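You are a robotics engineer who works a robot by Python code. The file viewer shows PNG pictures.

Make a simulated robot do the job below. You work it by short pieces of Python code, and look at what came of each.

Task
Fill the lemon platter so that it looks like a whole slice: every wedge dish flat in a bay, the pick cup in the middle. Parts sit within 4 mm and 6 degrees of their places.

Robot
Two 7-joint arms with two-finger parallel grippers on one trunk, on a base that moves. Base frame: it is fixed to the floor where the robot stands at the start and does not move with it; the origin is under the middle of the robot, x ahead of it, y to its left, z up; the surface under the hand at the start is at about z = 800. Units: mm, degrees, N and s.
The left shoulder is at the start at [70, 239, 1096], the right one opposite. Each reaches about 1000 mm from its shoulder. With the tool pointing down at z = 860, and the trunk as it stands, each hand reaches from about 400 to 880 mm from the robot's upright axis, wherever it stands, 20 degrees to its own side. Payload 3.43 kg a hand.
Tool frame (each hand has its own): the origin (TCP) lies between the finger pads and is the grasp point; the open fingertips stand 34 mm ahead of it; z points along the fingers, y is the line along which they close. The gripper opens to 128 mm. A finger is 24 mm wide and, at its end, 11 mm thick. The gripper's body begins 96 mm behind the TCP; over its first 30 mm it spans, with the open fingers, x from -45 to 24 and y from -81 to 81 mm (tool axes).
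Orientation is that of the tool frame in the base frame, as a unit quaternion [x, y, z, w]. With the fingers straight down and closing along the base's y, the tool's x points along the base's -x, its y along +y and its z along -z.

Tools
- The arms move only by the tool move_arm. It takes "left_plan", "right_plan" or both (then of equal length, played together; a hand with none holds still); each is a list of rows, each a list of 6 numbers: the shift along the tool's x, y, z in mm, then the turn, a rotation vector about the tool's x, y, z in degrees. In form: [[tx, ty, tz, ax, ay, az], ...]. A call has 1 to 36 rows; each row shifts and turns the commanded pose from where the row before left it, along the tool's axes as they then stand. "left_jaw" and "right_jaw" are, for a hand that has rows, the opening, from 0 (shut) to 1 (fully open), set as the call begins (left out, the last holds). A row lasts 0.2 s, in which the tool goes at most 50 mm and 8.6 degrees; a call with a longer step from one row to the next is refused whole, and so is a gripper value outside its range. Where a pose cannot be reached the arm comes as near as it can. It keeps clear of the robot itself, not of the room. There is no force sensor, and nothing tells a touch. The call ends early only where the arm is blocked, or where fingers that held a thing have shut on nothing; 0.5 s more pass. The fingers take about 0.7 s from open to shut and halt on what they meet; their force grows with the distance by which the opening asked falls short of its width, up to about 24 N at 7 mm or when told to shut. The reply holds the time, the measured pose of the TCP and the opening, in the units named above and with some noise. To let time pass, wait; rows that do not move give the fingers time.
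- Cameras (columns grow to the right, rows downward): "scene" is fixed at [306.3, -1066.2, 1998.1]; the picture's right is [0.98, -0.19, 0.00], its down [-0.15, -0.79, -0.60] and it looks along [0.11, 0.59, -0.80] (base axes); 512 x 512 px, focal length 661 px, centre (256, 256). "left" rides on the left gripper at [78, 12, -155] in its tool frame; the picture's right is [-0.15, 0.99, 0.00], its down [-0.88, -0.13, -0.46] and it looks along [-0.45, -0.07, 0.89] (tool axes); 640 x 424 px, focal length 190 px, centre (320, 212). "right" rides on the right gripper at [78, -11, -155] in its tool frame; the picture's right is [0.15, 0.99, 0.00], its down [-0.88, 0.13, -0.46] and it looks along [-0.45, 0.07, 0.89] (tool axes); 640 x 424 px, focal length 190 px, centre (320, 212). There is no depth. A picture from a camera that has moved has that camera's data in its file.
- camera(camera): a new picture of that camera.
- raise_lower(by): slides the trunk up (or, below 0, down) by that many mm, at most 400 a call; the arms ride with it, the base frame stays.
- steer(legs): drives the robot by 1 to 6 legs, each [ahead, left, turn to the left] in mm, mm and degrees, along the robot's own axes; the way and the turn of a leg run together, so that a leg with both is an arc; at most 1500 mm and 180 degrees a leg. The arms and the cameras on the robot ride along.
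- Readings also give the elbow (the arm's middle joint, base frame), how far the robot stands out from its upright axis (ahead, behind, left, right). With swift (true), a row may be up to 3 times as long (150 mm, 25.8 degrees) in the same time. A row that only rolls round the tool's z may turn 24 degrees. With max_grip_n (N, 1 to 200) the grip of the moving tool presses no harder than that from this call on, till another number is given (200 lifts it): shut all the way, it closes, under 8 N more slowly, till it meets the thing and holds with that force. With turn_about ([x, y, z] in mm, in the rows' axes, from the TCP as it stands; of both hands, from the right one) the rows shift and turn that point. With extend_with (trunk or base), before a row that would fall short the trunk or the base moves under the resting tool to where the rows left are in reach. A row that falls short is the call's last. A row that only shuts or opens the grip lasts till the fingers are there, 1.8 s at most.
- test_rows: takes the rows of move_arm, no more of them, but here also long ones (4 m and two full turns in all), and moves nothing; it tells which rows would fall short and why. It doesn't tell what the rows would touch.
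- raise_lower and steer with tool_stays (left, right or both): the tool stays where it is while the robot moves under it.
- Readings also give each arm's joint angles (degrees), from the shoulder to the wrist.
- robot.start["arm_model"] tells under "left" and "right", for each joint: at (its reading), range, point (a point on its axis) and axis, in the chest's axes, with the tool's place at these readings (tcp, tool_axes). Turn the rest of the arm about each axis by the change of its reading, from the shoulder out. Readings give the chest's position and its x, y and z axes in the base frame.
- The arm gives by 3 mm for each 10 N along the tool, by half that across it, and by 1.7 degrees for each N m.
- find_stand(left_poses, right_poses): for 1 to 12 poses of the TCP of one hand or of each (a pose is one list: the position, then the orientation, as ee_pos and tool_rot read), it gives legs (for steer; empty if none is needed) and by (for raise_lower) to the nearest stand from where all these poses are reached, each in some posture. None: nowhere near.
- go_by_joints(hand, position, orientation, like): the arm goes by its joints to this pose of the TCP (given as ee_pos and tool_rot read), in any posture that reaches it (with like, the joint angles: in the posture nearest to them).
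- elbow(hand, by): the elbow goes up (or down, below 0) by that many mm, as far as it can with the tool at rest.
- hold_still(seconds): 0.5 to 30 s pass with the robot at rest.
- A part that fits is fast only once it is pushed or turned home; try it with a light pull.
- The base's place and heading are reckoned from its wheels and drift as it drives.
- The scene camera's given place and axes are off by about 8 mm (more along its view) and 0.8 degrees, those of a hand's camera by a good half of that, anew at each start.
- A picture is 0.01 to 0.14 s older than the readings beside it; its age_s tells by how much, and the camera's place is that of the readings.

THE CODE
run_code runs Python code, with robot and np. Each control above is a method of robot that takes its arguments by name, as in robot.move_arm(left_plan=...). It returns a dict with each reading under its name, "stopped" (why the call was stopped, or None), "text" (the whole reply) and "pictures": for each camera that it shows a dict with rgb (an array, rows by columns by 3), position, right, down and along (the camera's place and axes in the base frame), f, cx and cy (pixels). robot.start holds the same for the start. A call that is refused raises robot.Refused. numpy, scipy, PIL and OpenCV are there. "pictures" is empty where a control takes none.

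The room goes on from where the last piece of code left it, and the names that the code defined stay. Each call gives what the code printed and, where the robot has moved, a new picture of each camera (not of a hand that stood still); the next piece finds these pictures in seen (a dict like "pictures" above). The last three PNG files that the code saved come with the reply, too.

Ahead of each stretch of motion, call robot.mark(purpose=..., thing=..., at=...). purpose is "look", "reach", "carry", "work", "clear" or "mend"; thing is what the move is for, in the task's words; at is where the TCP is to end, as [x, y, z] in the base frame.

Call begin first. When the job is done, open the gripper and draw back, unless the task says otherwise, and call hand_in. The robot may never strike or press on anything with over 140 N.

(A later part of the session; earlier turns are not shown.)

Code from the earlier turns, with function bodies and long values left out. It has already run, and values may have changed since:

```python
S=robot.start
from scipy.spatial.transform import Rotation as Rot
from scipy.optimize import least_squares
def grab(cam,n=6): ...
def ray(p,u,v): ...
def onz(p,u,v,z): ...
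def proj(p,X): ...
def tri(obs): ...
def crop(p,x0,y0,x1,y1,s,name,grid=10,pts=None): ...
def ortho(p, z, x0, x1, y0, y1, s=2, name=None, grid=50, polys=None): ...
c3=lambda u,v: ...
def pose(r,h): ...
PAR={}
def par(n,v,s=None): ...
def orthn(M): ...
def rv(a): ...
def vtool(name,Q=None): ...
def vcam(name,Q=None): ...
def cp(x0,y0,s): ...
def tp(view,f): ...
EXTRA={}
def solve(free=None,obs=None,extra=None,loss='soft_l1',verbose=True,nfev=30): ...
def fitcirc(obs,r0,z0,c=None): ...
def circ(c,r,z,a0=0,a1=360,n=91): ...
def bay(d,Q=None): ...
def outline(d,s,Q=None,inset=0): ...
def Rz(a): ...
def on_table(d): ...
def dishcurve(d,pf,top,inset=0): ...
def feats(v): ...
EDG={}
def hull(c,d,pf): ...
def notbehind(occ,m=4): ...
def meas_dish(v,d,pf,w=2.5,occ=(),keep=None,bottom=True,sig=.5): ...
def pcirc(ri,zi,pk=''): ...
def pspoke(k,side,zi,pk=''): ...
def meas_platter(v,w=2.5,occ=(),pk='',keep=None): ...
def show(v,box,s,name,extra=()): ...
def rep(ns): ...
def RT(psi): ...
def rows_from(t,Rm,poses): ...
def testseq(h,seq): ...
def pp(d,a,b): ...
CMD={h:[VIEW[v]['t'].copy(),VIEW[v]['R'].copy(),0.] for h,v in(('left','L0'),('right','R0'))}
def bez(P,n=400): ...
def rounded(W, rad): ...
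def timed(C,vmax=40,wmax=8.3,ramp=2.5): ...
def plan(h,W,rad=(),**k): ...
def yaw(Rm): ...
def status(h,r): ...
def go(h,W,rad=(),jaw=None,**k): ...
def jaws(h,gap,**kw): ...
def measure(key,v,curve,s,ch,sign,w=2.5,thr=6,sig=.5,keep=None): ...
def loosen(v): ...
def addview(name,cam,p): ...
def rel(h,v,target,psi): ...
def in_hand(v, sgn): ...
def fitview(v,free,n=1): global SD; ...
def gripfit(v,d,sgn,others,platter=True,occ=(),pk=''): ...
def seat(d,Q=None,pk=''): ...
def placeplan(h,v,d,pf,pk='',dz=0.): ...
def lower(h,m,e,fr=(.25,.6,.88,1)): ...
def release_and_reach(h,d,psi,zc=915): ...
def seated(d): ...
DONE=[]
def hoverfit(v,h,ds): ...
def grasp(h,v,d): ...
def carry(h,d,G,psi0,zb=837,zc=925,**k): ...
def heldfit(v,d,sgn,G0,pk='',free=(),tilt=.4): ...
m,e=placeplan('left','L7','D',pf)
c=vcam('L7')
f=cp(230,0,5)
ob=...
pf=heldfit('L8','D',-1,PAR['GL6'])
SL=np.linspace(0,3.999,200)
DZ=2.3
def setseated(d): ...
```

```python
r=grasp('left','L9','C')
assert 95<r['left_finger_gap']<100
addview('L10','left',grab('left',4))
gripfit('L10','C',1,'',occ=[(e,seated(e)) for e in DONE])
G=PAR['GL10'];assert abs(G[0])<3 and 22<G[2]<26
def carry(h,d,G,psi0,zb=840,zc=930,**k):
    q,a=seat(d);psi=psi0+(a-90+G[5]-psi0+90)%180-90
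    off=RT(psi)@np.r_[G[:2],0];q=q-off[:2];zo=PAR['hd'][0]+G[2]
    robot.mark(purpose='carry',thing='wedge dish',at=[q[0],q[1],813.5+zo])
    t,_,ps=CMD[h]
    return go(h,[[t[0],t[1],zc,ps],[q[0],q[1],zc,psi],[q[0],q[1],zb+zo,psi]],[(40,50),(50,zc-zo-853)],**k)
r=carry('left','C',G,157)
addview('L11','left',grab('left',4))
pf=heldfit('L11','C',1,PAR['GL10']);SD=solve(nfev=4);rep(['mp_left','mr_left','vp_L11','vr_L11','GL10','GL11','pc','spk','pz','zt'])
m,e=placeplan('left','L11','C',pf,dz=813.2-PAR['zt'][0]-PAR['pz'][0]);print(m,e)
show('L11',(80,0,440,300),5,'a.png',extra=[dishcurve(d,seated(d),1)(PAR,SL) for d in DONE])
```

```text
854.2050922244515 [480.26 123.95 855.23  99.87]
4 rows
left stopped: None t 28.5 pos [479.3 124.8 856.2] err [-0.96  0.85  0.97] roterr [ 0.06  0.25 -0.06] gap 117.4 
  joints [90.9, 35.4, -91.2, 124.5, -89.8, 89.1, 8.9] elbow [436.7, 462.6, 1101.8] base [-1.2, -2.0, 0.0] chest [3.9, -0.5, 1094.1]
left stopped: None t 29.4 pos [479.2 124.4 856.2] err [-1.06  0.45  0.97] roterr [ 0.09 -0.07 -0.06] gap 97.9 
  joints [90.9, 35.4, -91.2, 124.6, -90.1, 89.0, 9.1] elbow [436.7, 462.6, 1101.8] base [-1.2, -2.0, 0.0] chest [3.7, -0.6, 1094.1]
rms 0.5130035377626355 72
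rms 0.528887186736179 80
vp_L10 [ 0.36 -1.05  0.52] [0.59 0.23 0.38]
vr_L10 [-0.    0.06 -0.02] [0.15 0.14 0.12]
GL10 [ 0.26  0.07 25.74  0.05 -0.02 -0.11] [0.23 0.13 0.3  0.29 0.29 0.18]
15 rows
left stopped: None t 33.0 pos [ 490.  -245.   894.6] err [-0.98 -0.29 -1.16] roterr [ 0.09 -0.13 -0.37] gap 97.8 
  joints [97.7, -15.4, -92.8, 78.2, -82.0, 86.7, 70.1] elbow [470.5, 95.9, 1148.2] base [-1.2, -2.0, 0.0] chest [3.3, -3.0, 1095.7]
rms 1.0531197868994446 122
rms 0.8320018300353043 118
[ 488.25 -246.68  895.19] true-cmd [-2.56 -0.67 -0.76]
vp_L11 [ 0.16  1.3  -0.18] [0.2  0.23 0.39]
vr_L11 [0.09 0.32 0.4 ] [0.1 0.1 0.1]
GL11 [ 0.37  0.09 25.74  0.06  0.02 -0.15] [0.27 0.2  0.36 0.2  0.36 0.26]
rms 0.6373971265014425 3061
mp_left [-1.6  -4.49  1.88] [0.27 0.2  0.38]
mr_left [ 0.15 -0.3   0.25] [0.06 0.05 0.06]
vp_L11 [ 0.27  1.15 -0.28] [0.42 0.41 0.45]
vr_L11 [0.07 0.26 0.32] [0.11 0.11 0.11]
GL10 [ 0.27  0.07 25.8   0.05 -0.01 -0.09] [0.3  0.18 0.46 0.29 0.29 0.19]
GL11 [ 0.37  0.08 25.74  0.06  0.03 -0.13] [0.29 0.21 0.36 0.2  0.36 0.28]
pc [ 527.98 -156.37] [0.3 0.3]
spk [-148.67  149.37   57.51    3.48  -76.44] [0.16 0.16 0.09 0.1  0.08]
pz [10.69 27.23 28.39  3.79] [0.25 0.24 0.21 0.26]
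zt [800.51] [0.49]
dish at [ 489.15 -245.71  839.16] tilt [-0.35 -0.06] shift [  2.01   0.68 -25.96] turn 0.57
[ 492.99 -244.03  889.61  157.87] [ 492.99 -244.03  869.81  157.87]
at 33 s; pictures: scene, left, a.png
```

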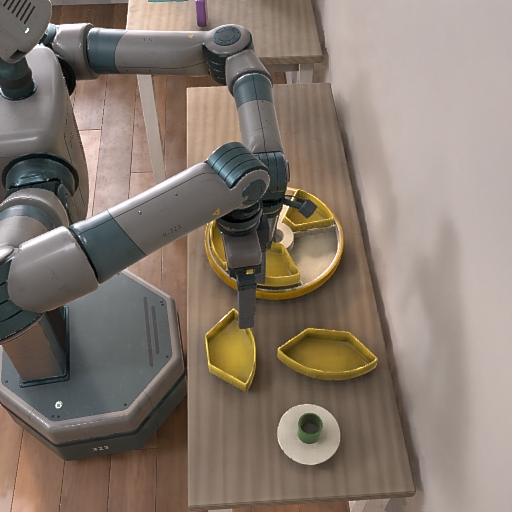

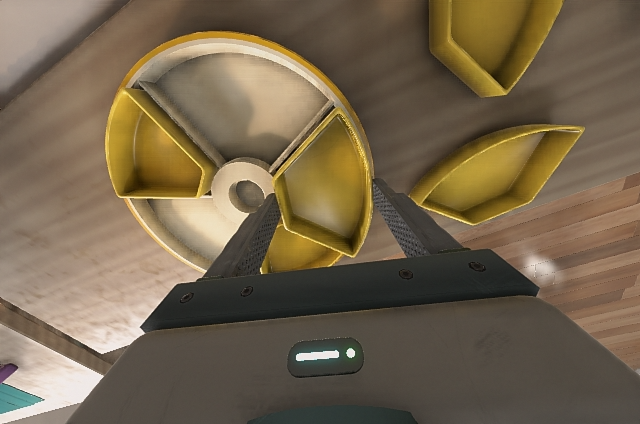

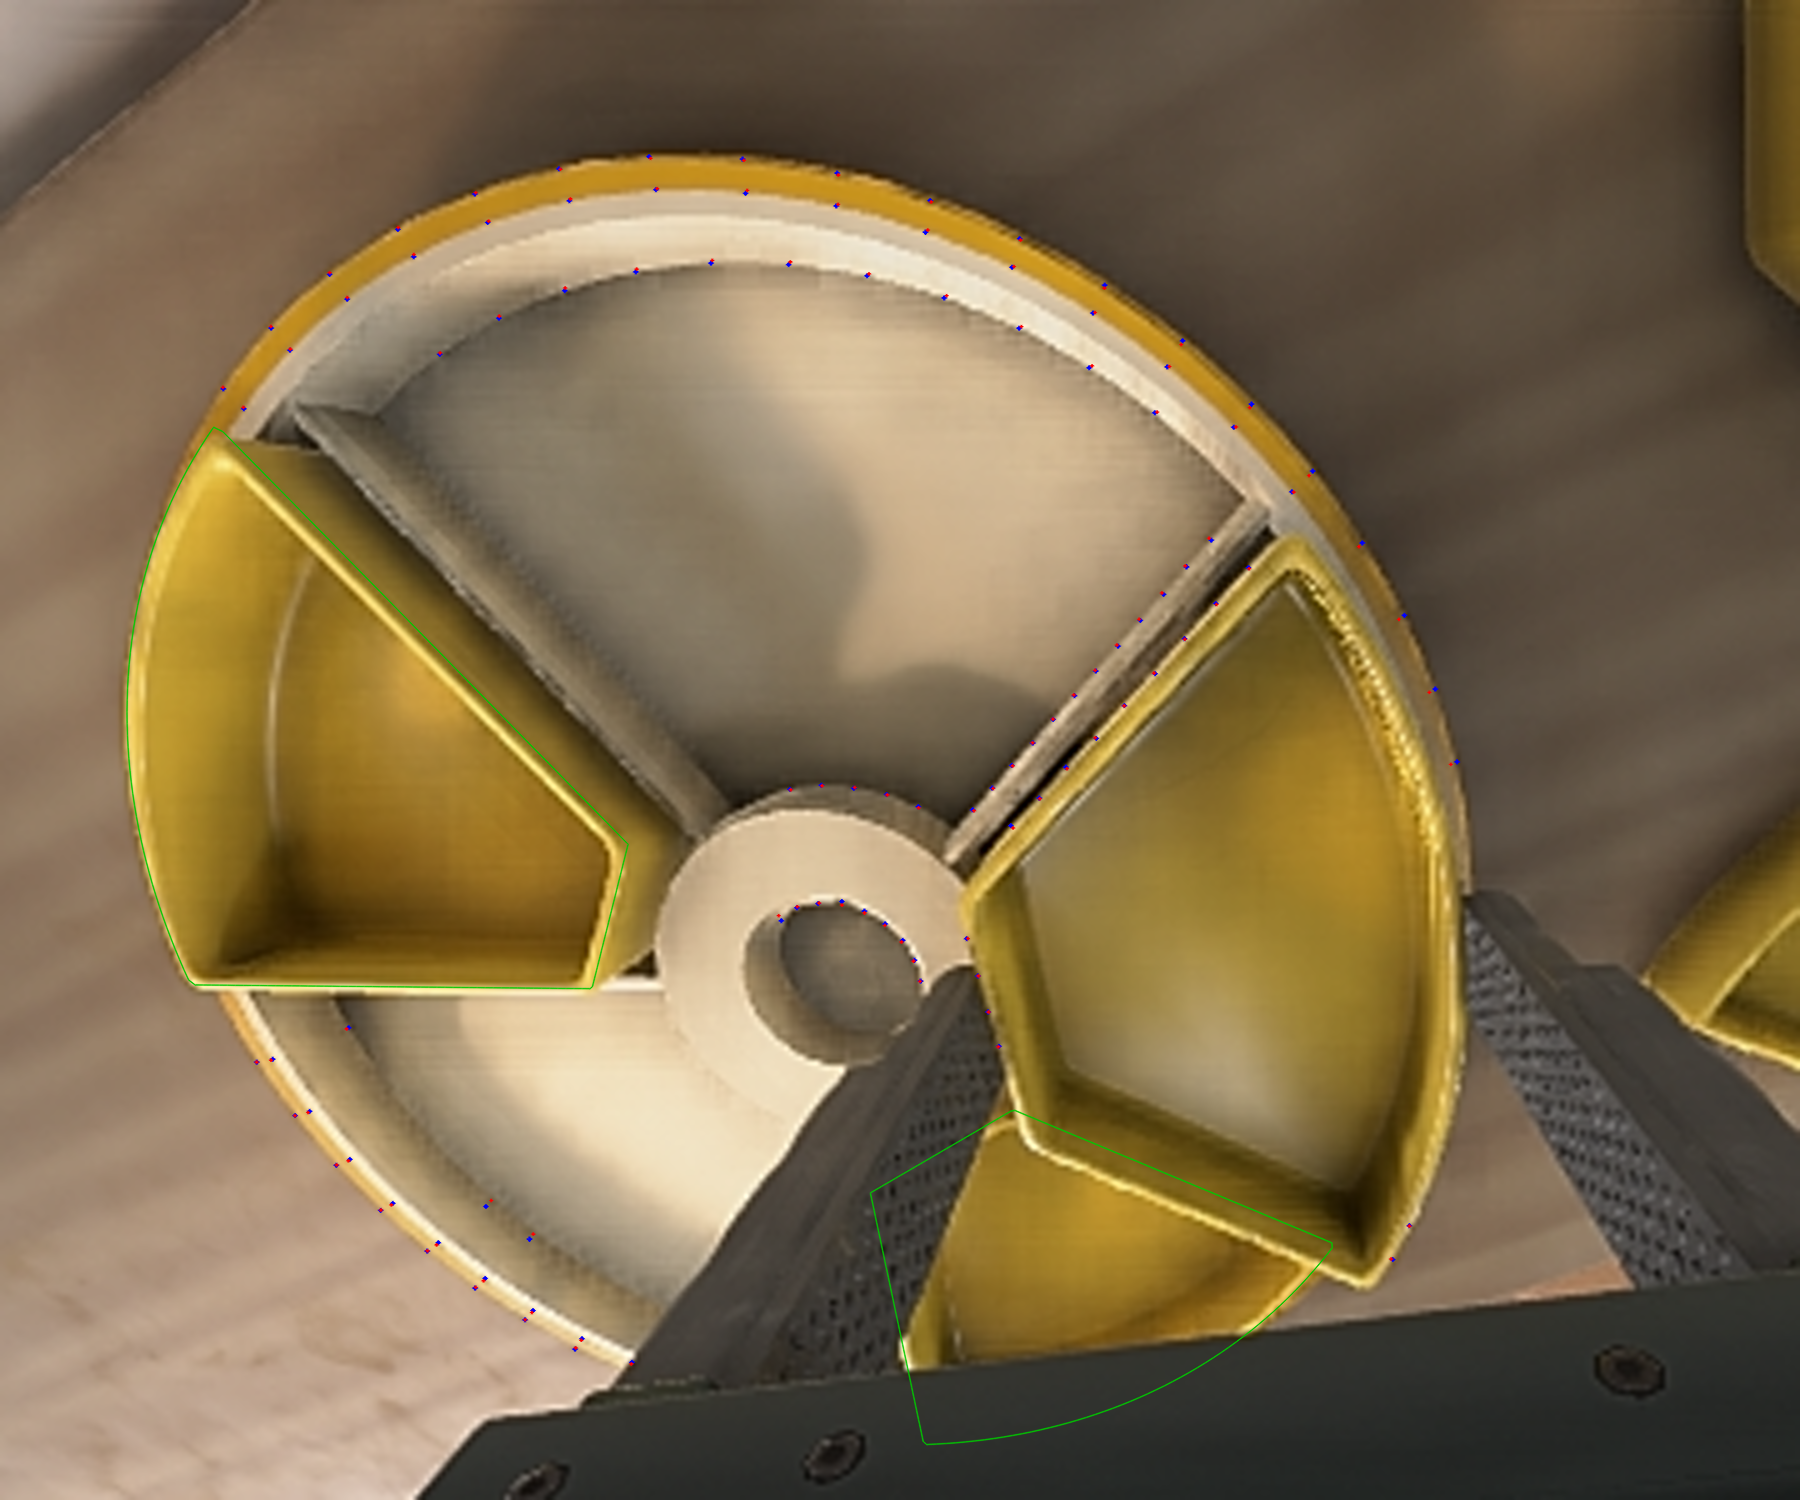

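```python
for w in(m,e): w+=[-.3,-.1,0,-.15]
r=lower('left',m,e)
addview('L12','left',grab('left',4))
pf=heldfit('L12','C',1,PAR['GL10']);placeplan('left','L12','C',pf,dz=2)
show('L12',(60,0,420,300),5,'a.png',extra=[dishcurve(d,seated(d),1)(PAR,SL) for d in DONE])
# arm model, for the right arm's posture
AM=S['arm_model']
def fk(h,q):
    M=AM[h];Rm=np.eye(3);t=np.zeros(3);P=[]
    for i in range(7):
        p=np.array(M['point'][i]);P.append(Rm@p+t);ax=np.array(M['axis'][i]);Ri=rv(ax/np.linalg.norm(ax)*(q[i]-M['at'][i]))
        t=t+Rm@(p-Ri@p);Rm=Rm@Ri
    Cx=np.array(S['chest axes']).T;c=np.array(S['chest position'])
    return Cx@(Rm@M['tcp']+t)+c,Cx@Rm@np.array(M['tool_axes']).T,np.array(P)@Cx.T+c
def ik(h,p,Rm,ez,q0):
    rg=np.array(AM[h]['range'])
    def res(q):
        t,R2,P=fk(h,q);return np.r_[t-p,5*Rot.from_matrix(R2@Rm.T).as_rotvec(degrees=True),.1*(P[3,2]-ez)]
    s=least_squares(res,np.clip(q0,rg[:,0]+1,rg[:,1]-1),bounds=(rg[:,0],rg[:,1]));return s.x,np.abs(s.fun[:6]).max()
q0=np.array(r['right_joint angles']);print(q0,fk('right',q0)[0],r['right_ee_pos'])
tg=[('A',[387,-421,882],88.5),('A',[387,-421,854],88.5),('Ap',[605,-213,867],53.5),('B',[575,-466,854],162.8),('Bp',[506,-63,867],13.4),('cup',[499,-628,890],0),('cp',[528,-156,870],0)]
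for qs in([60,60,70,110,90,-90,0],[60,60,70,110,-90,90,0]):
  for ez in(1120,1220):
    q=np.array(qs,float)
    for n,p,psi in tg:
        q,er=ik('right',np.array(p),RT(psi),ez,q);print(ez,n,q.round(0),round(er,1),fk('right',q)[2][3].round(0))
```

```text
left stopped: None t 34.6 pos [ 491.3 -244.5  871.6] err [-1.39 -0.37  1.79] roterr [ 0.11 -0.02 -0.45] gap 97.8 
  joints [95.8, -15.3, -94.6, 78.1, -83.4, 85.2, 70.4] elbow [471.8, 95.3, 1132.9] base [-1.2, -2.0, 0.0] chest [3.4, -2.9, 1095.7]
rms 0.9237226701998172 111
rms 0.7423927688935269 114
[ 491.33 -244.9   869.73] true-cmd [-0.83 -0.16  0.14]
vp_L12 [0.53 0.61 0.21] [0.31 0.18 0.33]
vr_L12 [0.02 0.11 0.01] [0.1  0.1  0.14]
GL12 [ 0.14  0.25 25.72  0.04 -0.09 -0.12] [0.22 0.17 0.36 0.2  0.37 0.25]
dish at [ 491.89 -244.48  814.21] tilt [ 0.03 -0.12] shift [-0.73 -0.55 -1.02] turn -0.06
[  4.5 124.5  12.3 113.5 128.1 -90.2  26.1] [ 396.97 -463.97 1130.9 ] [399.7, -467.6, 1128.1]
1120 A [ 118.   83. -115.  135.   94.  -89.  -38.] 0.0 [ 149. -661. 1120.]
1120 A [ 120.   83. -123.  135.   90.  -85.  -38.] 0.0 [ 150. -661. 1120.]
1120 Ap [ 95.  41. -96. 102.  93. -87.   8.] 0.0 [ 416. -493. 1120.]
1120 B [  99.   66. -103.   99.   93.  -85. -131.] 0.0 [ 274. -617. 1120.]
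1120 Bp [ 94.  26. -94. 115.  92. -87.  76.] 0.0 [ 469. -399. 1120.]
1120 cup [ 113.   81. -112.   93.   93.  -91.   11.] 0.0 [ 162. -658. 1120.]
1120 cp [ 94.  38. -94. 116.  93. -87.  78.] 0.0 [ 427. -478. 1120.]
1220 A [ 145.   79. -147.  135.   95.  -82.  -38.] 0.6 [ 150. -656. 1162.]
1220 A [ 140.   79. -147.  135.   91.  -79.  -37.] 0.6 [ 155. -657. 1154.]
1220 Ap [ 113.   36. -123.  102.  105.  -68.    5.] 0.0 [ 413. -466. 1220.]
1220 B [ 126.   57. -144.   99.  107.  -66. -134.] 0.0 [ 288. -588. 1220.]
1220 Bp [ 110.   23. -113.  115.  101.  -69.   74.] 0.0 [ 458. -377. 1220.]
1220 cup [ 140.   77. -147.   93.  100.  -82.   10.] 0.4 [ 165. -653. 1166.]
1220 cp [ 112.   34. -118.  116.  101.  -69.   76.] 0.0 [ 420. -456. 1220.]
1120 A [-62.  97.  65. 135. -86.  89. 142.] 0.0 [ 149. -661. 1120.]
1120 A [-60.  97.  57. 135. -90.  85. 142.] 0.0 [ 150. -661. 1120.]
1120 Ap [-61. 147.  46.  99. -63.  60. 172.] 16.7 [ 407. -453. 1255.]
1120 B [-66. 117.  56.  99. -81.  76.  48.] 0.2 [ 278. -609. 1167.]
1120 Bp [-49. 147.  24. 120. -21.  22. 172.] 160.5 [ 368. -462. 1311.]
1120 cup [-29. 130. -11.  92. -46.  52. 172.] 2.5 [ 227. -573. 1316.]
1120 cp [-44. 147.  12. 120. -12.  19. 172.] 138.8 [ 346. -467. 1334.]
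1220 A [-21. 109.  13. 135. -83.  72. 141.] 0.0 [ 152. -642. 1220.]
1220 A [-25. 110.  12. 135. -87.  67. 142.] 0.0 [ 164. -640. 1220.]
1220 Ap [-61. 147.  45.  99. -63.  60. 172.] 17.1 [ 406. -453. 1257.]
1220 B [-54. 123.  36.  99. -73.  66.  46.] 0.0 [ 288. -588. 1220.]
1220 Bp [-49. 147.  24. 120. -21.  22. 172.] 160.3 [ 368. -462. 1311.]
1220 cup [-29. 130. -12.  92. -45.  51. 172.] 1.2 [ 229. -570. 1319.]
1220 cp [-44. 147.  12. 120. -12.  19. 172.] 138.7 [ 345. -467. 1334.]
at 35 s; pictures: scene, left, a.png
```

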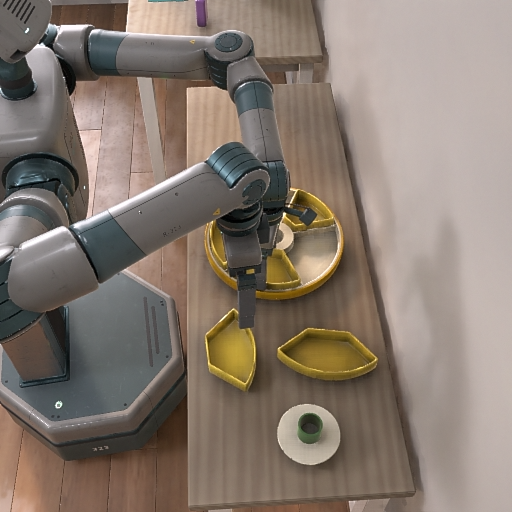

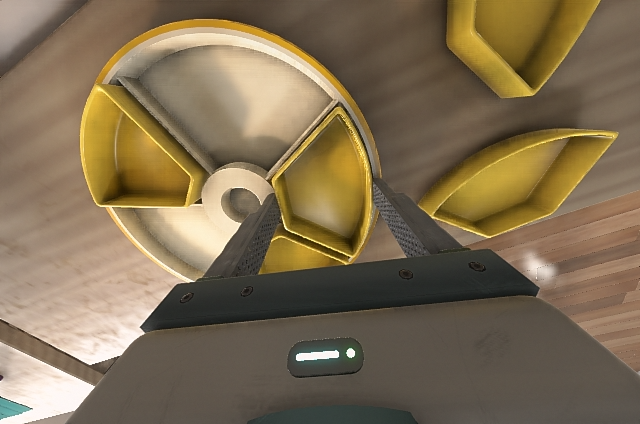

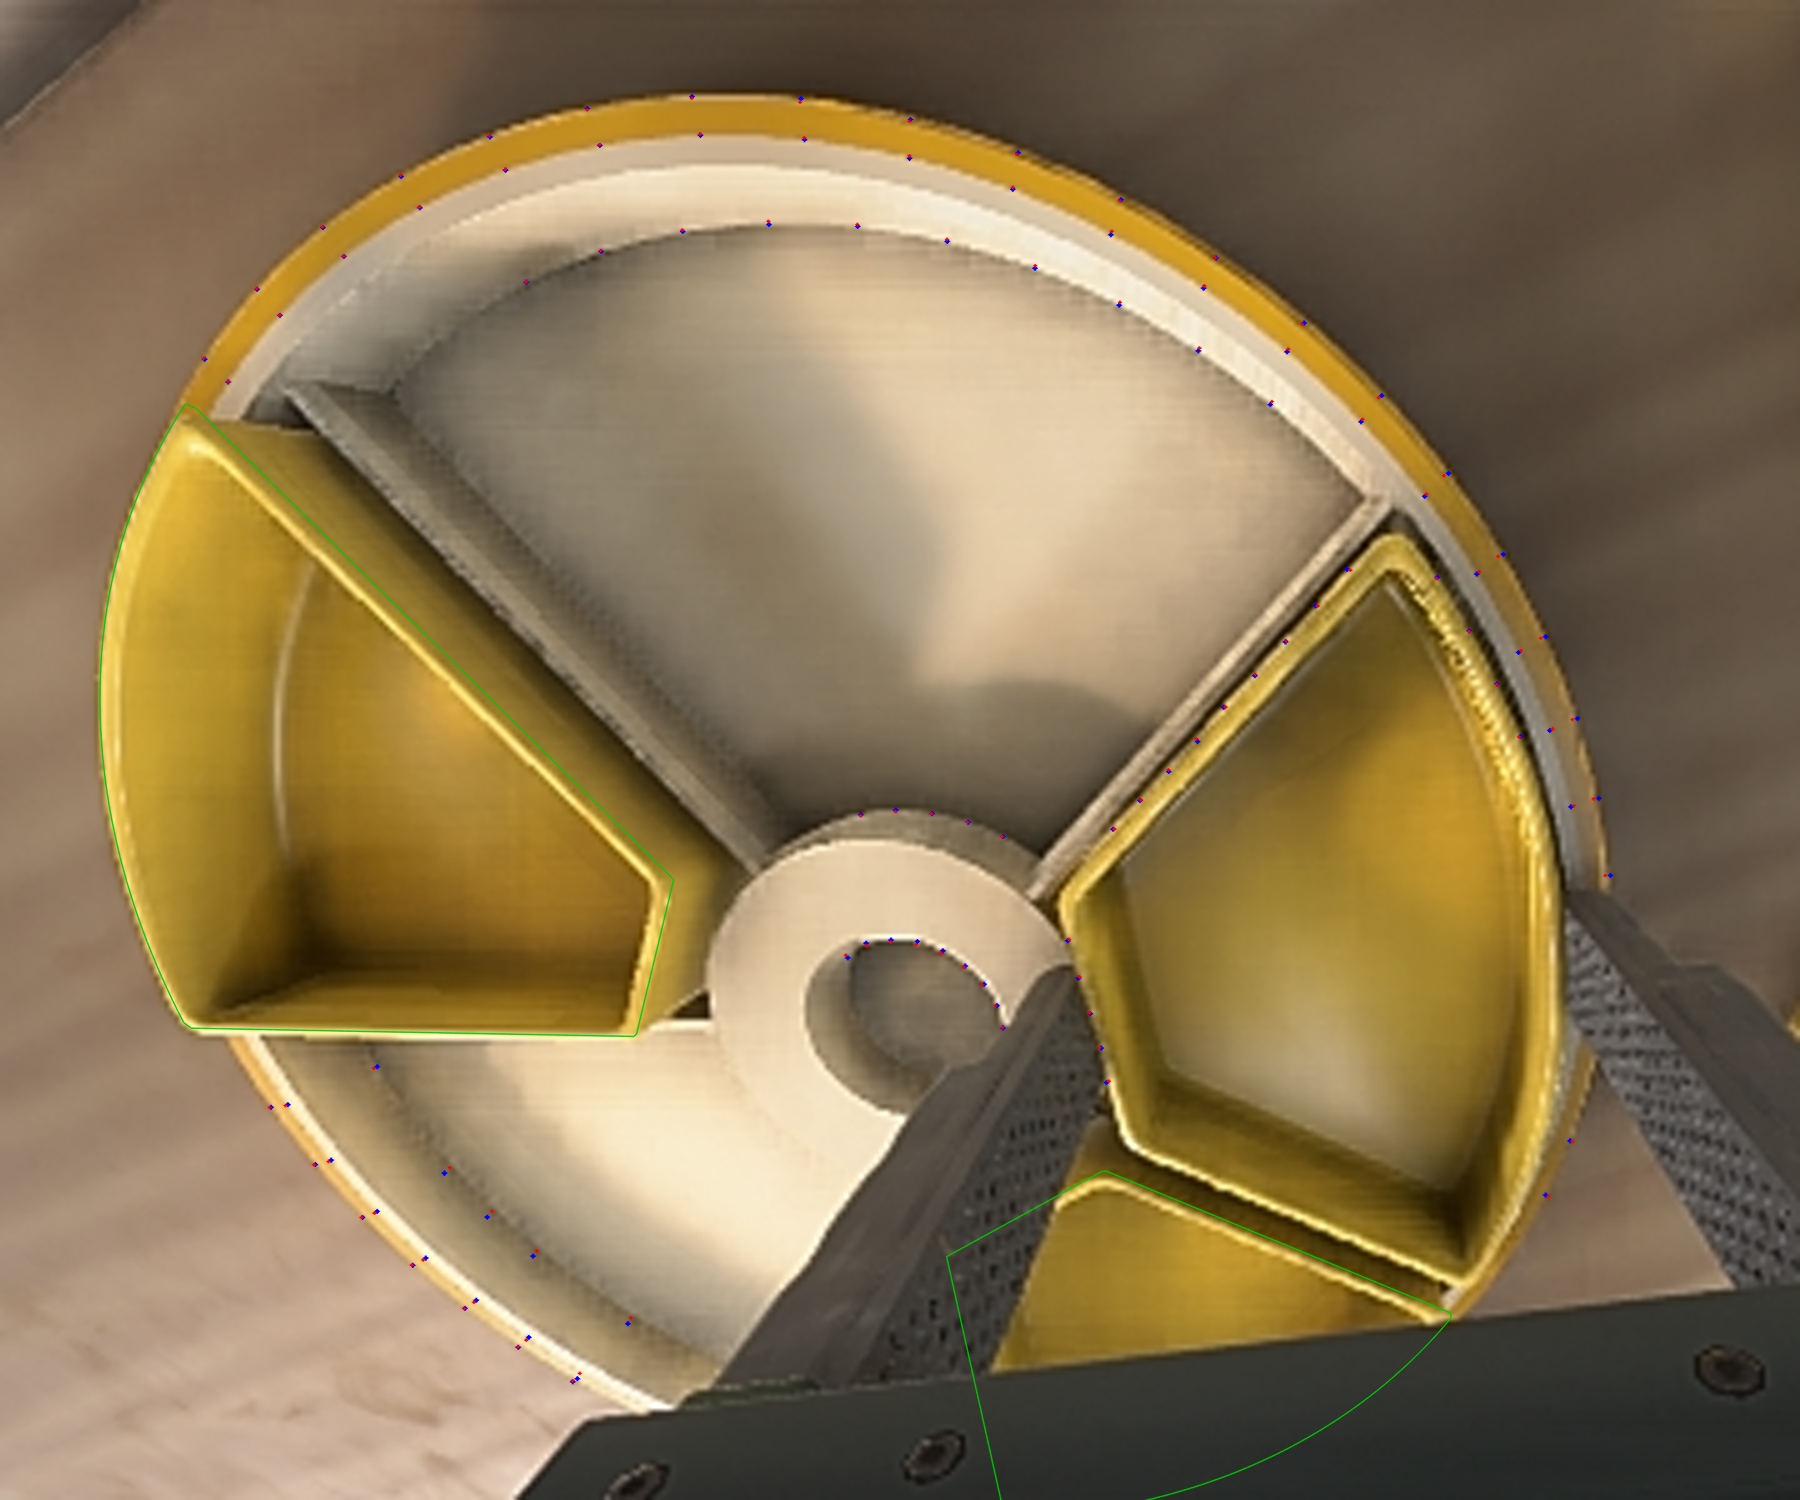

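```python
robot.mark(purpose='clear',thing='wedge dish',at=[500,230,1030])
jaws('left',118);t,_,ps=CMD['left']
r=go('left',[[t[0],t[1],945,ps],[500,230,1030,ps]],[(55,90)],vmax=46);setseated('C')
q0=np.array(r['right_joint angles'])
for ez in(1080,1100,1120):
    q1,er=ik('right',np.array([387,-421,915]),RT(88.5),ez,np.array([90,83,-90,135,94,-89,-38.]));print(ez,q1,er)
    for f in np.linspace(0,1,8):
        t,Rm,P=fk('right',q0+(q1-q0)*f);print('  ',t.round(0),np.degrees(np.arccos(-Rm[2,2])).round(0),P[3].round(0))
```

```text
left stopped: None t 35.1 pos [ 491.7 -244.2  871.6] err [-0.99 -0.07  1.79] roterr [0.13 0.09 0.27] gap 117.8 
  joints [95.8, -15.3, -94.6, 78.0, -83.4, 85.2, 70.8] elbow [471.8, 95.3, 1132.9] base [-1.2, -2.0, 0.0] chest [3.4, -2.8, 1095.7]
15 rows
left stopped: None t 38.6 pos [ 500.5  229.3 1029.9] err [ 0.5 -0.7 -0.1] roterr [0.04 0.22 0.27] gap 117.8 
  joints [107.3, 47.7, -83.7, 117.5, -70.5, 101.1, 50.3] elbow [366.4, 533.0, 1192.9] base [-1.2, -2.0, 0.0] chest [2.6, -0.6, 1094.7]
1080 [  68.54   81.89  -55.6   133.94   97.06 -101.5   -36.64] 1.7053025658242404e-13
code25:9: RuntimeWarning: invalid value encountered in arccos
  t,Rm,P=fk('right',q0+(q1-q0)*f);print('  ',t.round(0),np.degrees(np.arccos(-Rm[2,2])).round(0),P[3].round(0))
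   [ 397. -466. 1129.] nan [  83. -590. 1343.]
   [ 371. -499. 1095.] 1.0 [  54. -617. 1300.]
   [ 353. -514. 1055.] 3.0 [  39. -638. 1252.]
   [ 346. -514. 1015.] 5.0 [  39. -654. 1204.]
   [ 348. -501.  978.] 5.0 [  53. -664. 1159.]
   [ 357. -479.  948.] 5.0 [  79. -668. 1122.]
   [ 371. -451.  927.] 3.0 [ 115. -667. 1094.]
   [ 387. -421.  915.] nan [ 158. -660. 1080.]
1100 [ 88.98  83.05 -77.99 133.94  97.59 -97.99 -37.09] 2.8421709430404007e-13
   [ 397. -466. 1129.] nan [  83. -590. 1343.]
   [ 366. -505. 1095.] 2.0 [  44. -617. 1298.]
   [ 346. -523. 1051.] 4.0 [  23. -638. 1247.]
   [ 338. -521. 1007.] 6.0 [  22. -654. 1196.]
   [ 343. -503.  968.] 8.0 [  39. -664. 1151.]
   [ 355. -477.  939.] 7.0 [  70. -669. 1117.]
   [ 371. -448.  921.] 5.0 [ 110. -667. 1100.]
   [ 387. -421.  915.] nan [ 154. -661. 1100.]
1120 [ 112.85   83.01 -103.8   133.94   98.14  -94.5   -37.58] 1.7053025658242404e-13
   [ 397. -466. 1129.] nan [  83. -590. 1343.]
   [ 360. -513. 1093.] 3.0 [  32. -618. 1295.]
   [ 337. -531. 1044.] 6.0 [   7. -640. 1237.]
   [ 332. -524.  994.] 10.0 [   7. -656. 1180.]
   [ 341. -499.  954.] 11.0 [  29. -665. 1134.]
   [ 357. -468.  927.] 10.0 [  67. -669. 1106.]
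   [ 374. -439.  915.] 7.0 [ 111. -667. 1102.]
   [ 387. -421.  915.] nan [ 151. -661. 1120.]
at 39 s; pictures: scene, left
```

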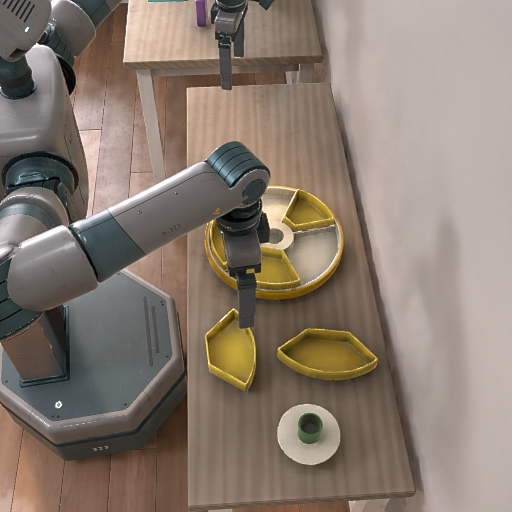

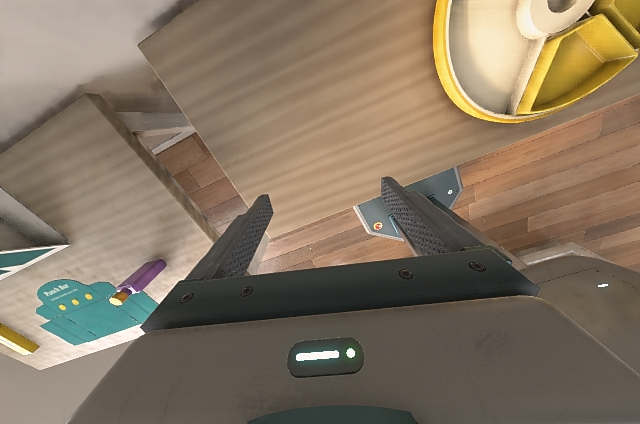

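```python
for v in('L11','L12'):
    for d in 'AB': meas_dish(v,d,on_table(d),w=3)
SD=solve(nfev=4);rep(['DA','DB','aA','aB','pc','mp_right','mr_right'])
p=PAR['DA'].copy();psi=p[2]+90;tgt=np.array([p[0],p[1],902])
q1,er=ik('right',tgt,RT(psi),1095,np.array([90,83,-90,135,94,-89,-38.]));print(q1)
robot.mark(purpose='reach',thing='wedge dish',at=[p[0],p[1],854])
r=robot.go_by_joints(hand='right',position=tgt.tolist(),orientation=Rot.from_matrix(RT(psi)).as_quat().tolist(),like=q1.tolist())
CMD['right']=[tgt,RT(psi),psi];status('right',r)
hoverfit('R1','right','AB')
SD=solve(nfev=4);rep(['mp_right','mr_right','vp_R1','vr_R1','zt','DA','pc','spk']);print(vtool('R1')[0]-CMD['right'][0])
show('R1',(0,0,440,340),4,'a.png',extra=[dishcurve(d,seated(d),1)(PAR,SL) for d in DONE])
```

```text
rms 0.6356051079820406 3290
DA [ 385.83 -421.4    -1.58] [0.5  0.52 0.13]
DB [ 574.55 -466.22 -106.97] [0.53 0.53 0.15]
aA [40.01] [0.1]
aB [45.99] [0.13]
pc [ 527.89 -156.41] [0.28 0.28]
mp_right [-1.93  2.82 -6.72] [0.34 0.31 0.43]
mr_right [-0.1   0.3  -0.15] [0.11 0.1  0.09]
[ 84.47  83.41 -75.63 134.39  95.79 -96.79 -37.17]
right stopped: None t 43.5 pos [ 385.7 -421.1  902.7] err [-0.13  0.3   0.7 ] roterr [-0.08 -0.08 -0.04] gap 128.1 
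  joints [79.9, 83.5, -70.6, 135.0, 95.5, -97.3, -36.7] elbow [148.2, -664.3, 1092.3] base [-1.2, -2.0, 0.0] chest [3.1, -1.0, 1096.2]
rms 0.512589472568696 89
rms 0.5123571923843772 89
[ 384.94 -420.37  901.91]
vp_R1 [ 0.15 -0.22 -0.54] [0.18 0.25 0.34]
vr_R1 [0.01 0.05 0.34] [0.09 0.13 0.05]
rms 0.6315647033491097 3379
mp_right [-1.94  2.98 -6.75] [0.32 0.28 0.42]
mr_right [-0.08  0.24 -0.08] [0.1  0.09 0.08]
vp_R1 [ 0.2  -0.22 -0.42] [0.49 0.53 0.46]
vr_R1 [-0.02  0.04  0.21] [0.11 0.13 0.1 ]
zt [800.74] [0.45]
DA [ 385.95 -421.45   -1.61] [0.43 0.46 0.11]
pc [ 527.9  -156.39] [0.26 0.27]
spk [-148.66  149.34   57.52    3.46  -76.38] [0.16 0.15 0.09 0.1  0.08]
[-0.69  0.81 -0.51]
at 43 s; pictures: scene, right, a.png
```

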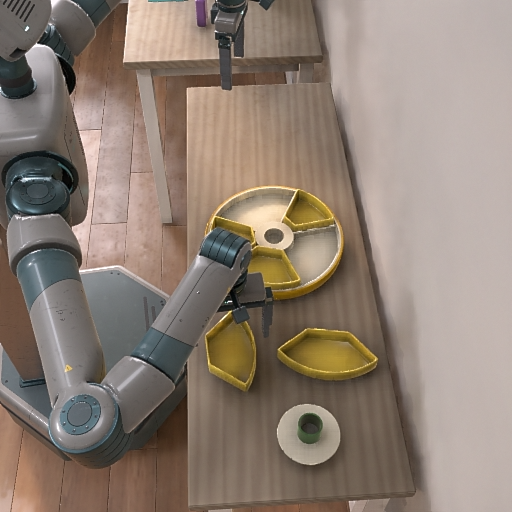

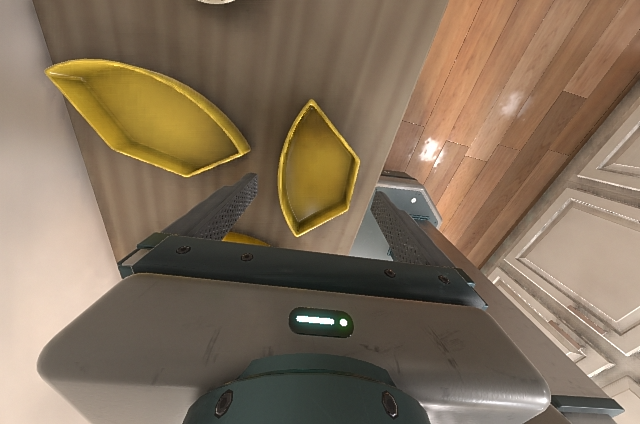

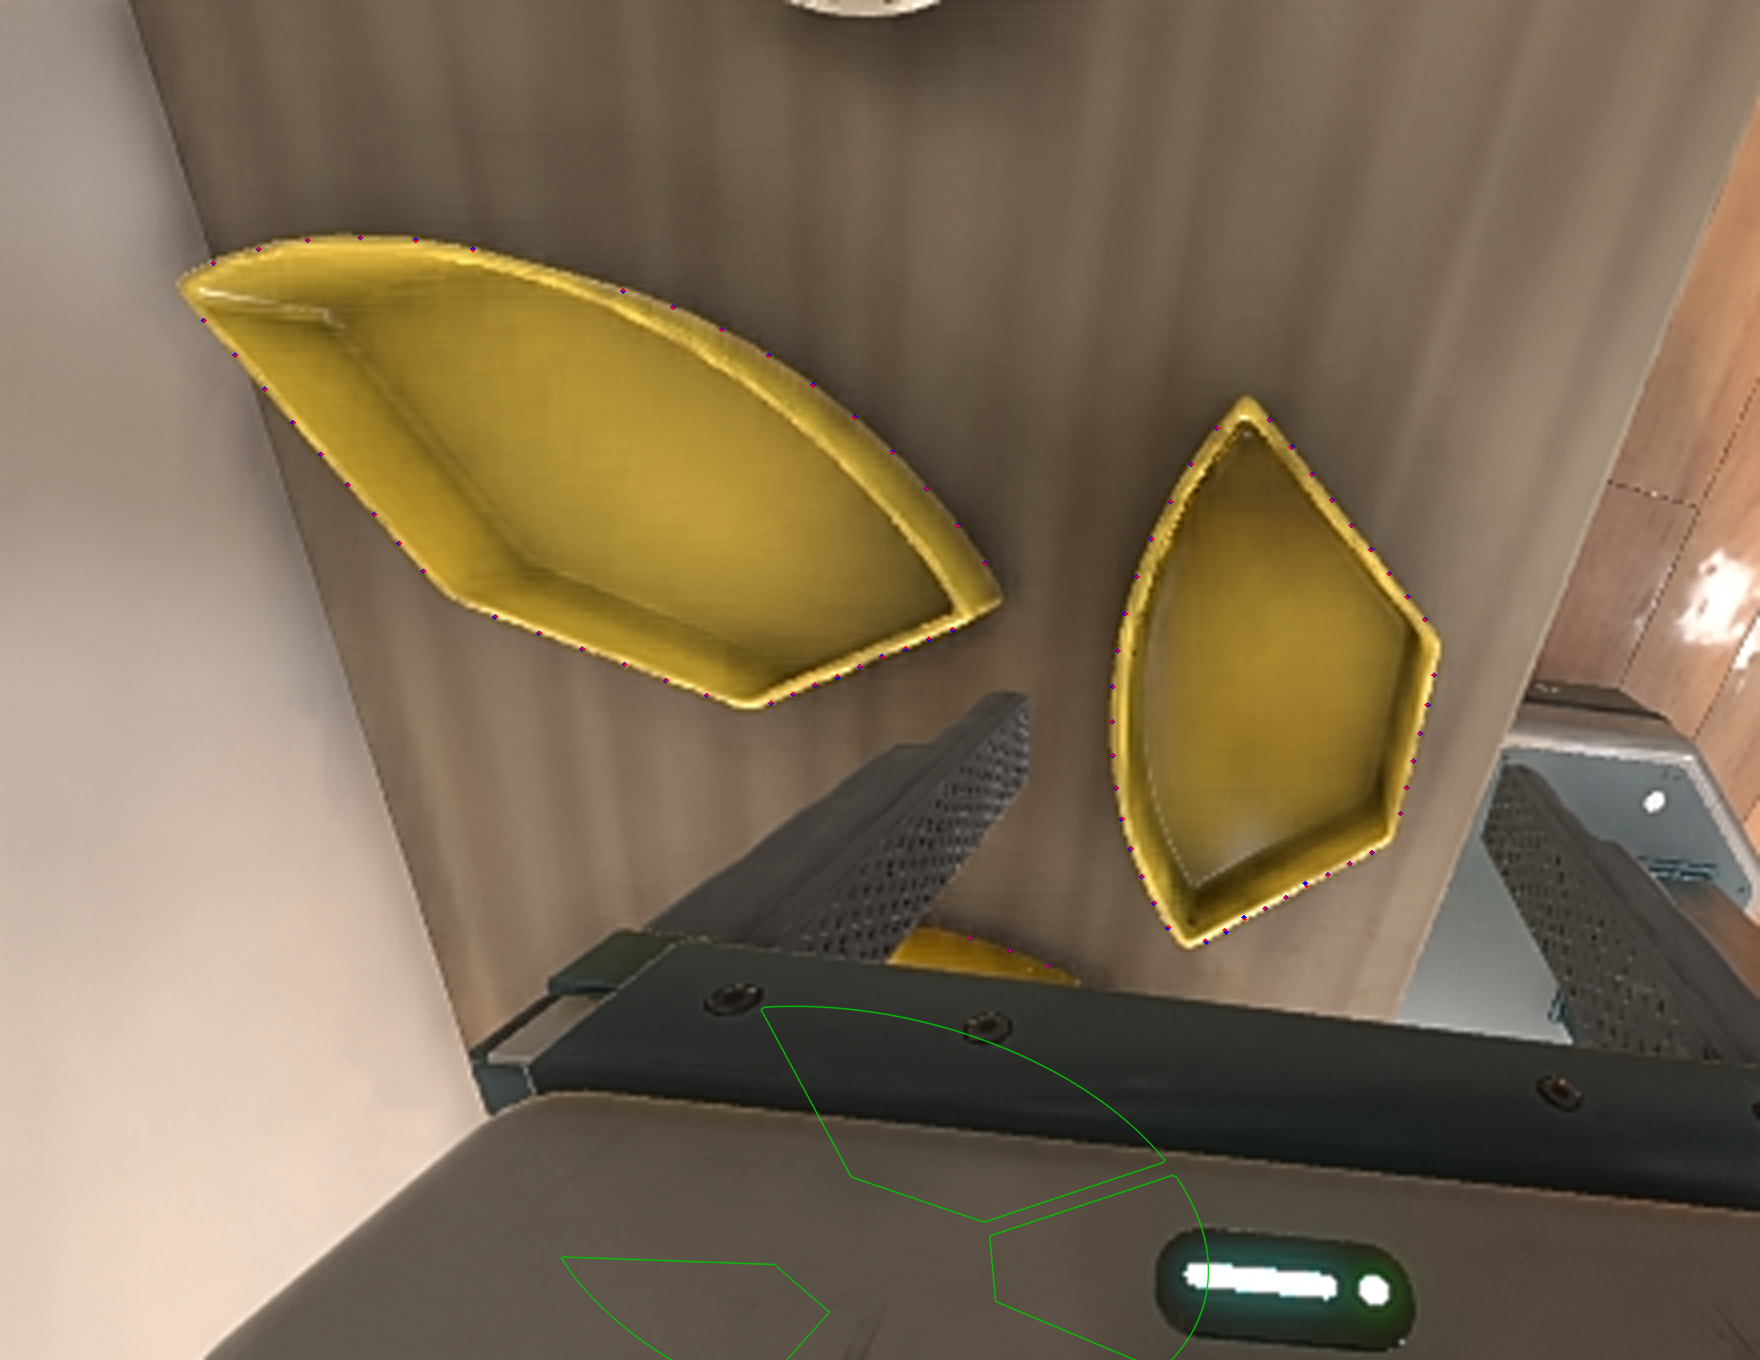

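```python
def testseq(h,seq):
    t,Rm,ps=CMD[h];poses=[];last=(t,ps)
    for p,psi in seq:
        n=int(abs(psi-last[1])//80)+1
        for k in range(1,n+1): poses.append((last[0]+(np.array(p)-last[0])*k/n,RT(last[1]+(psi-last[1])*k/n)))
        last=(np.array(p),psi)
    r=robot.test_rows(**{h+'_plan':rows_from(t,Rm,poses)});print(h,len(poses),r['text']);return r['text']
tx=testseq('right',pp('A',88.5,53.4)[1:]+pp('B',162.8,13.4)+[([499,-628,960],13),([499,-628,890],13),([499,-628,930],13),([529,-156,930],13),([529,-156,875],13)])
if 'every row' in tx:
    def grasp(h,v,d):
        p=PAR['D'+d];zg=PAR['zt'][0]+PAR['hd'][0]+22.8
        w=rel(h,v,[p[0],p[1],zg],p[2]-90);print(zg,w)
        assert np.abs(w[:3]-[p[0],p[1],854]).max()<5
        go(h,[w],vmax=25,jaw=118);return jaws(h,0,max_grip_n=22)
    r=grasp('right','R1','A')
    addview('R2','right',grab('right',4))
    gripfit('R2','A',-1,'B',occ=[(e,seated(e)) for e in DONE])
    show('R2',(200,70,440,280),6,'a.png')
```

```text
right 18 every row is in reach
853.3386948612961 [ 386.65 -422.25  853.85   88.56]
6 rows
right stopped: None t 45.0 pos [ 386.3 -423.3  853.6] err [-0.35 -1.05 -0.25] roterr [-0.08 -0.08 -0.18] gap 117.9 
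  joints [74.1, 84.0, -73.9, 135.1, 88.8, -91.3, -37.5] elbow [144.4, -663.3, 1085.0] base [-1.2, -2.0, 0.0] chest [3.1, -1.0, 1096.2]
right stopped: None t 46.0 pos [ 386.3 -423.2  853.5] err [-0.35 -0.95 -0.35] roterr [ 0.08 -0.08 -0.18] gap 97.6 
  joints [74.1, 84.0, -73.9, 135.1, 88.8, -91.3, -37.5] elbow [144.4, -663.3, 1085.0] base [-1.2, -2.0, 0.0] chest [3.1, -1.0, 1096.2]
rms 0.6349707714613657 82
rms 0.5195218066148388 81
vp_R2 [ 0.27 -0.57  0.36] [0.28 0.33 0.37]
vr_R2 [-0.17 -0.01  0.17] [0.09 0.14 0.1 ]
GR2 [-0.4  -0.38 23.82  0.03  0.19  0.07] [0.18 0.14 0.33 0.29 0.28 0.19]
at 46 s; pictures: scene, right, a.png
```

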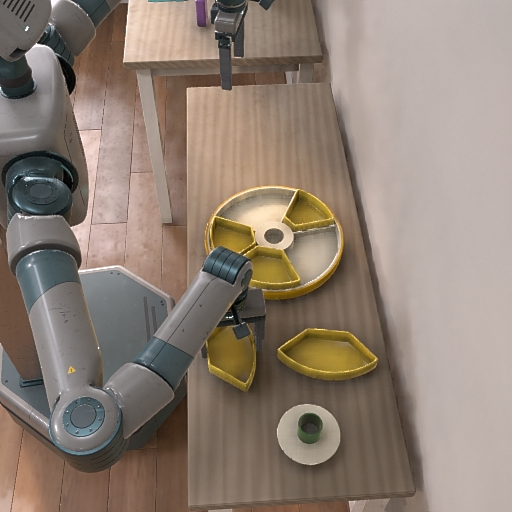

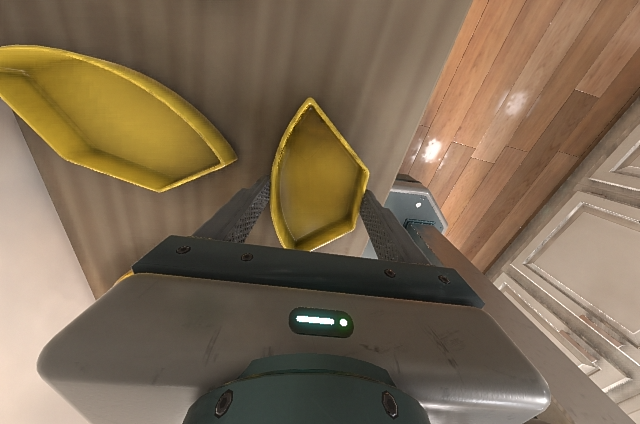

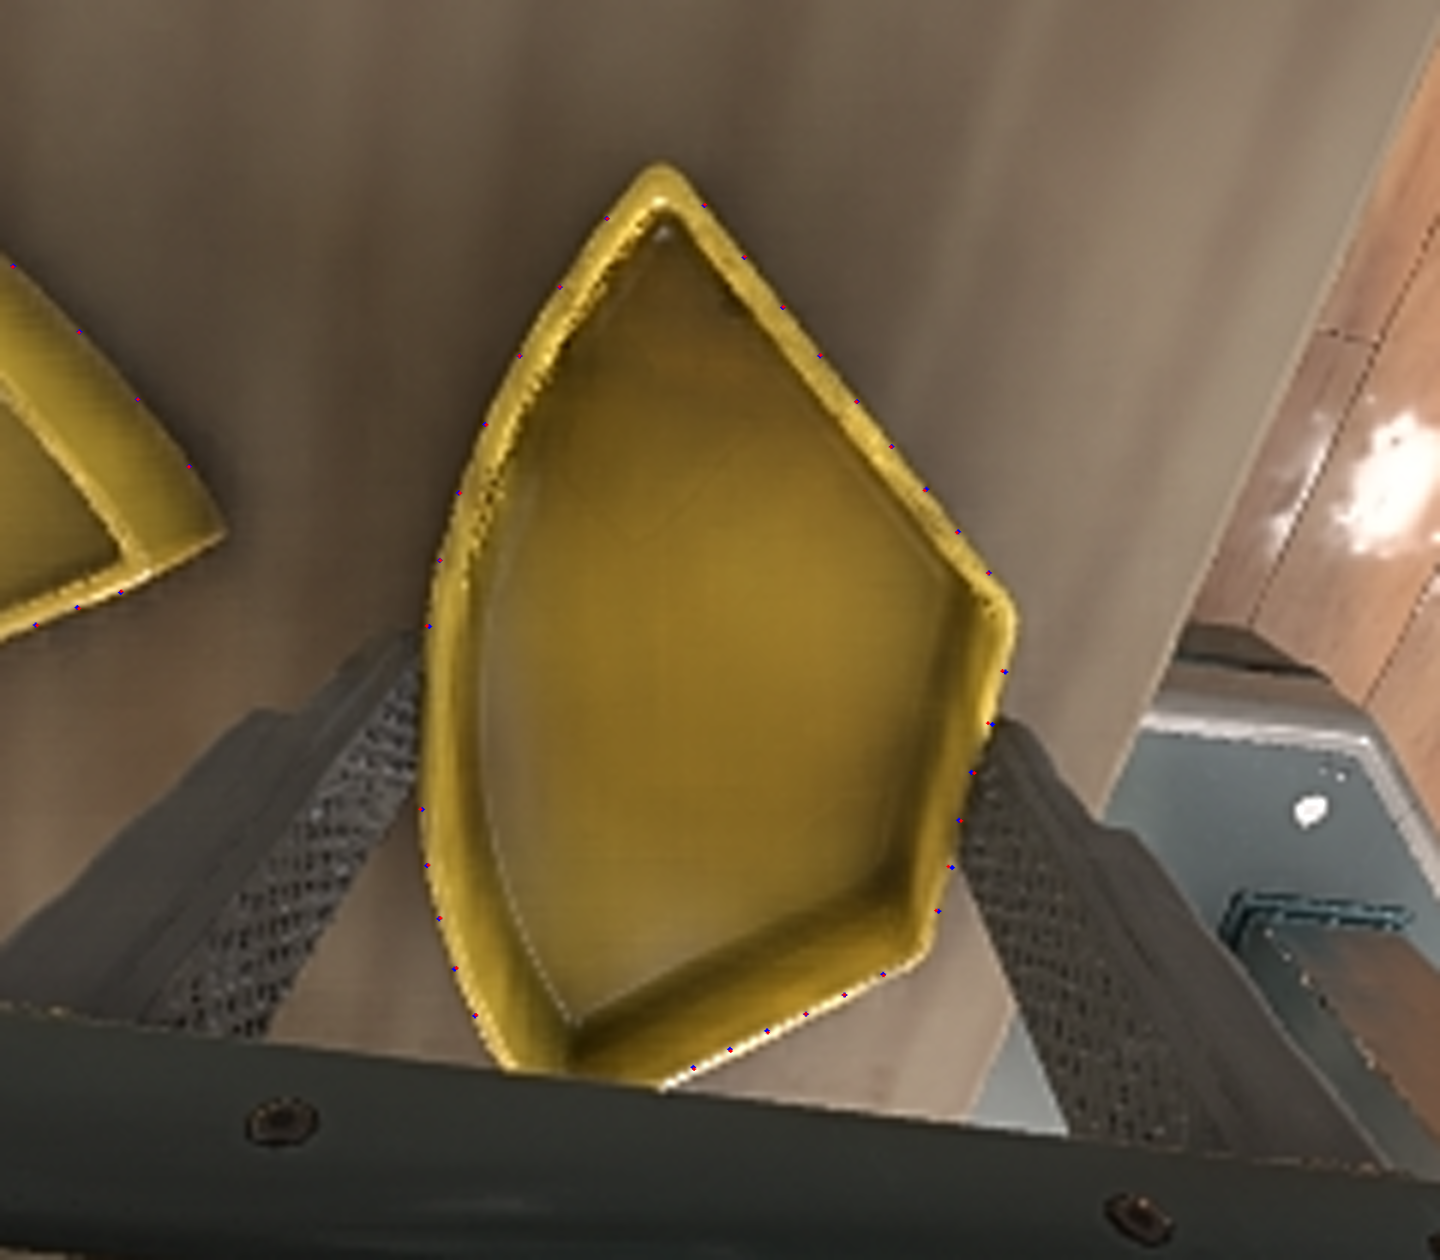

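```python
r=carry('right','A',PAR['GR2'],53,zb=847,zc=932,vmax=35)
addview('R3','right',grab('right',4))
pf=heldfit('R3','A',-1,PAR['GR2']);SD=solve(nfev=4);rep(['mp_right','mr_right','vp_R3','vr_R3','GR2','GR3','pc','spk','pz','zt','hd'])
m,e=placeplan('right','R3','A',pf,dz=12.8-PAR['pz'][0]);print(m,e)
show('R3',(230,0,590,300),5,'a.png',extra=[dishcurve(d,seated(d),1)(PAR,SL) for d in DONE])
```

```text
15 rows
right stopped: None t 49.5 pos [ 604.3 -213.   900.7] err [-0.27  0.54  0.08] roterr [ 0.26 -0.26 -0.02] gap 97.6 
  joints [87.7, 40.6, -79.9, 103.3, 89.8, -98.3, 9.1] elbow [414.1, -494.3, 1088.1] base [-1.2, -2.0, 0.0] chest [3.9, 0.9, 1096.4]
rms 1.3082574547331733 85
rms 0.830687775562973 86
[ 604.67 -210.29  901.7 ] true-cmd [-0.82  1.29  0.34]
vp_R3 [-0.91 -1.96 -0.75] [0.33 0.29 0.4 ]
vr_R3 [ 0.05  0.18 -0.1 ] [0.11 0.12 0.15]
GR3 [-0.22 -0.25 23.8   0.03  0.24  0.02] [0.25 0.2  0.37 0.2  0.39 0.25]
rms 0.6331978292692061 3546
mp_right [-2.06  2.89 -6.84] [0.31 0.26 0.4 ]
mr_right [-0.02  0.27 -0.07] [0.09 0.08 0.08]
vp_R3 [-0.82 -1.71 -0.92] [0.43 0.41 0.49]
vr_R3 [ 0.04  0.16 -0.09] [0.12 0.12 0.15]
GR2 [-0.29 -0.39 23.86  0.03  0.17  0.09] [0.28 0.22 0.49 0.29 0.28 0.21]
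GR3 [-0.15 -0.25 23.83  0.03  0.25  0.07] [0.28 0.22 0.37 0.2  0.39 0.27]
pc [ 527.95 -156.22] [0.24 0.25]
spk [-148.69  149.32   57.53    3.46  -76.38] [0.16 0.15 0.09 0.1  0.07]
pz [10.61 26.95 28.21  3.71] [0.22 0.21 0.19 0.23]
zt [800.79] [0.43]
hd [29.82] [0.2]
dish at [ 604.29 -212.06  847.13] tilt [-0.11  0.12] shift [  0.87  -1.21 -33.54] turn 0.03
[ 605.45 -214.75  886.48   53.65] [ 605.45 -214.75  867.07   53.65]
at 50 s; pictures: scene, right, a.png
```

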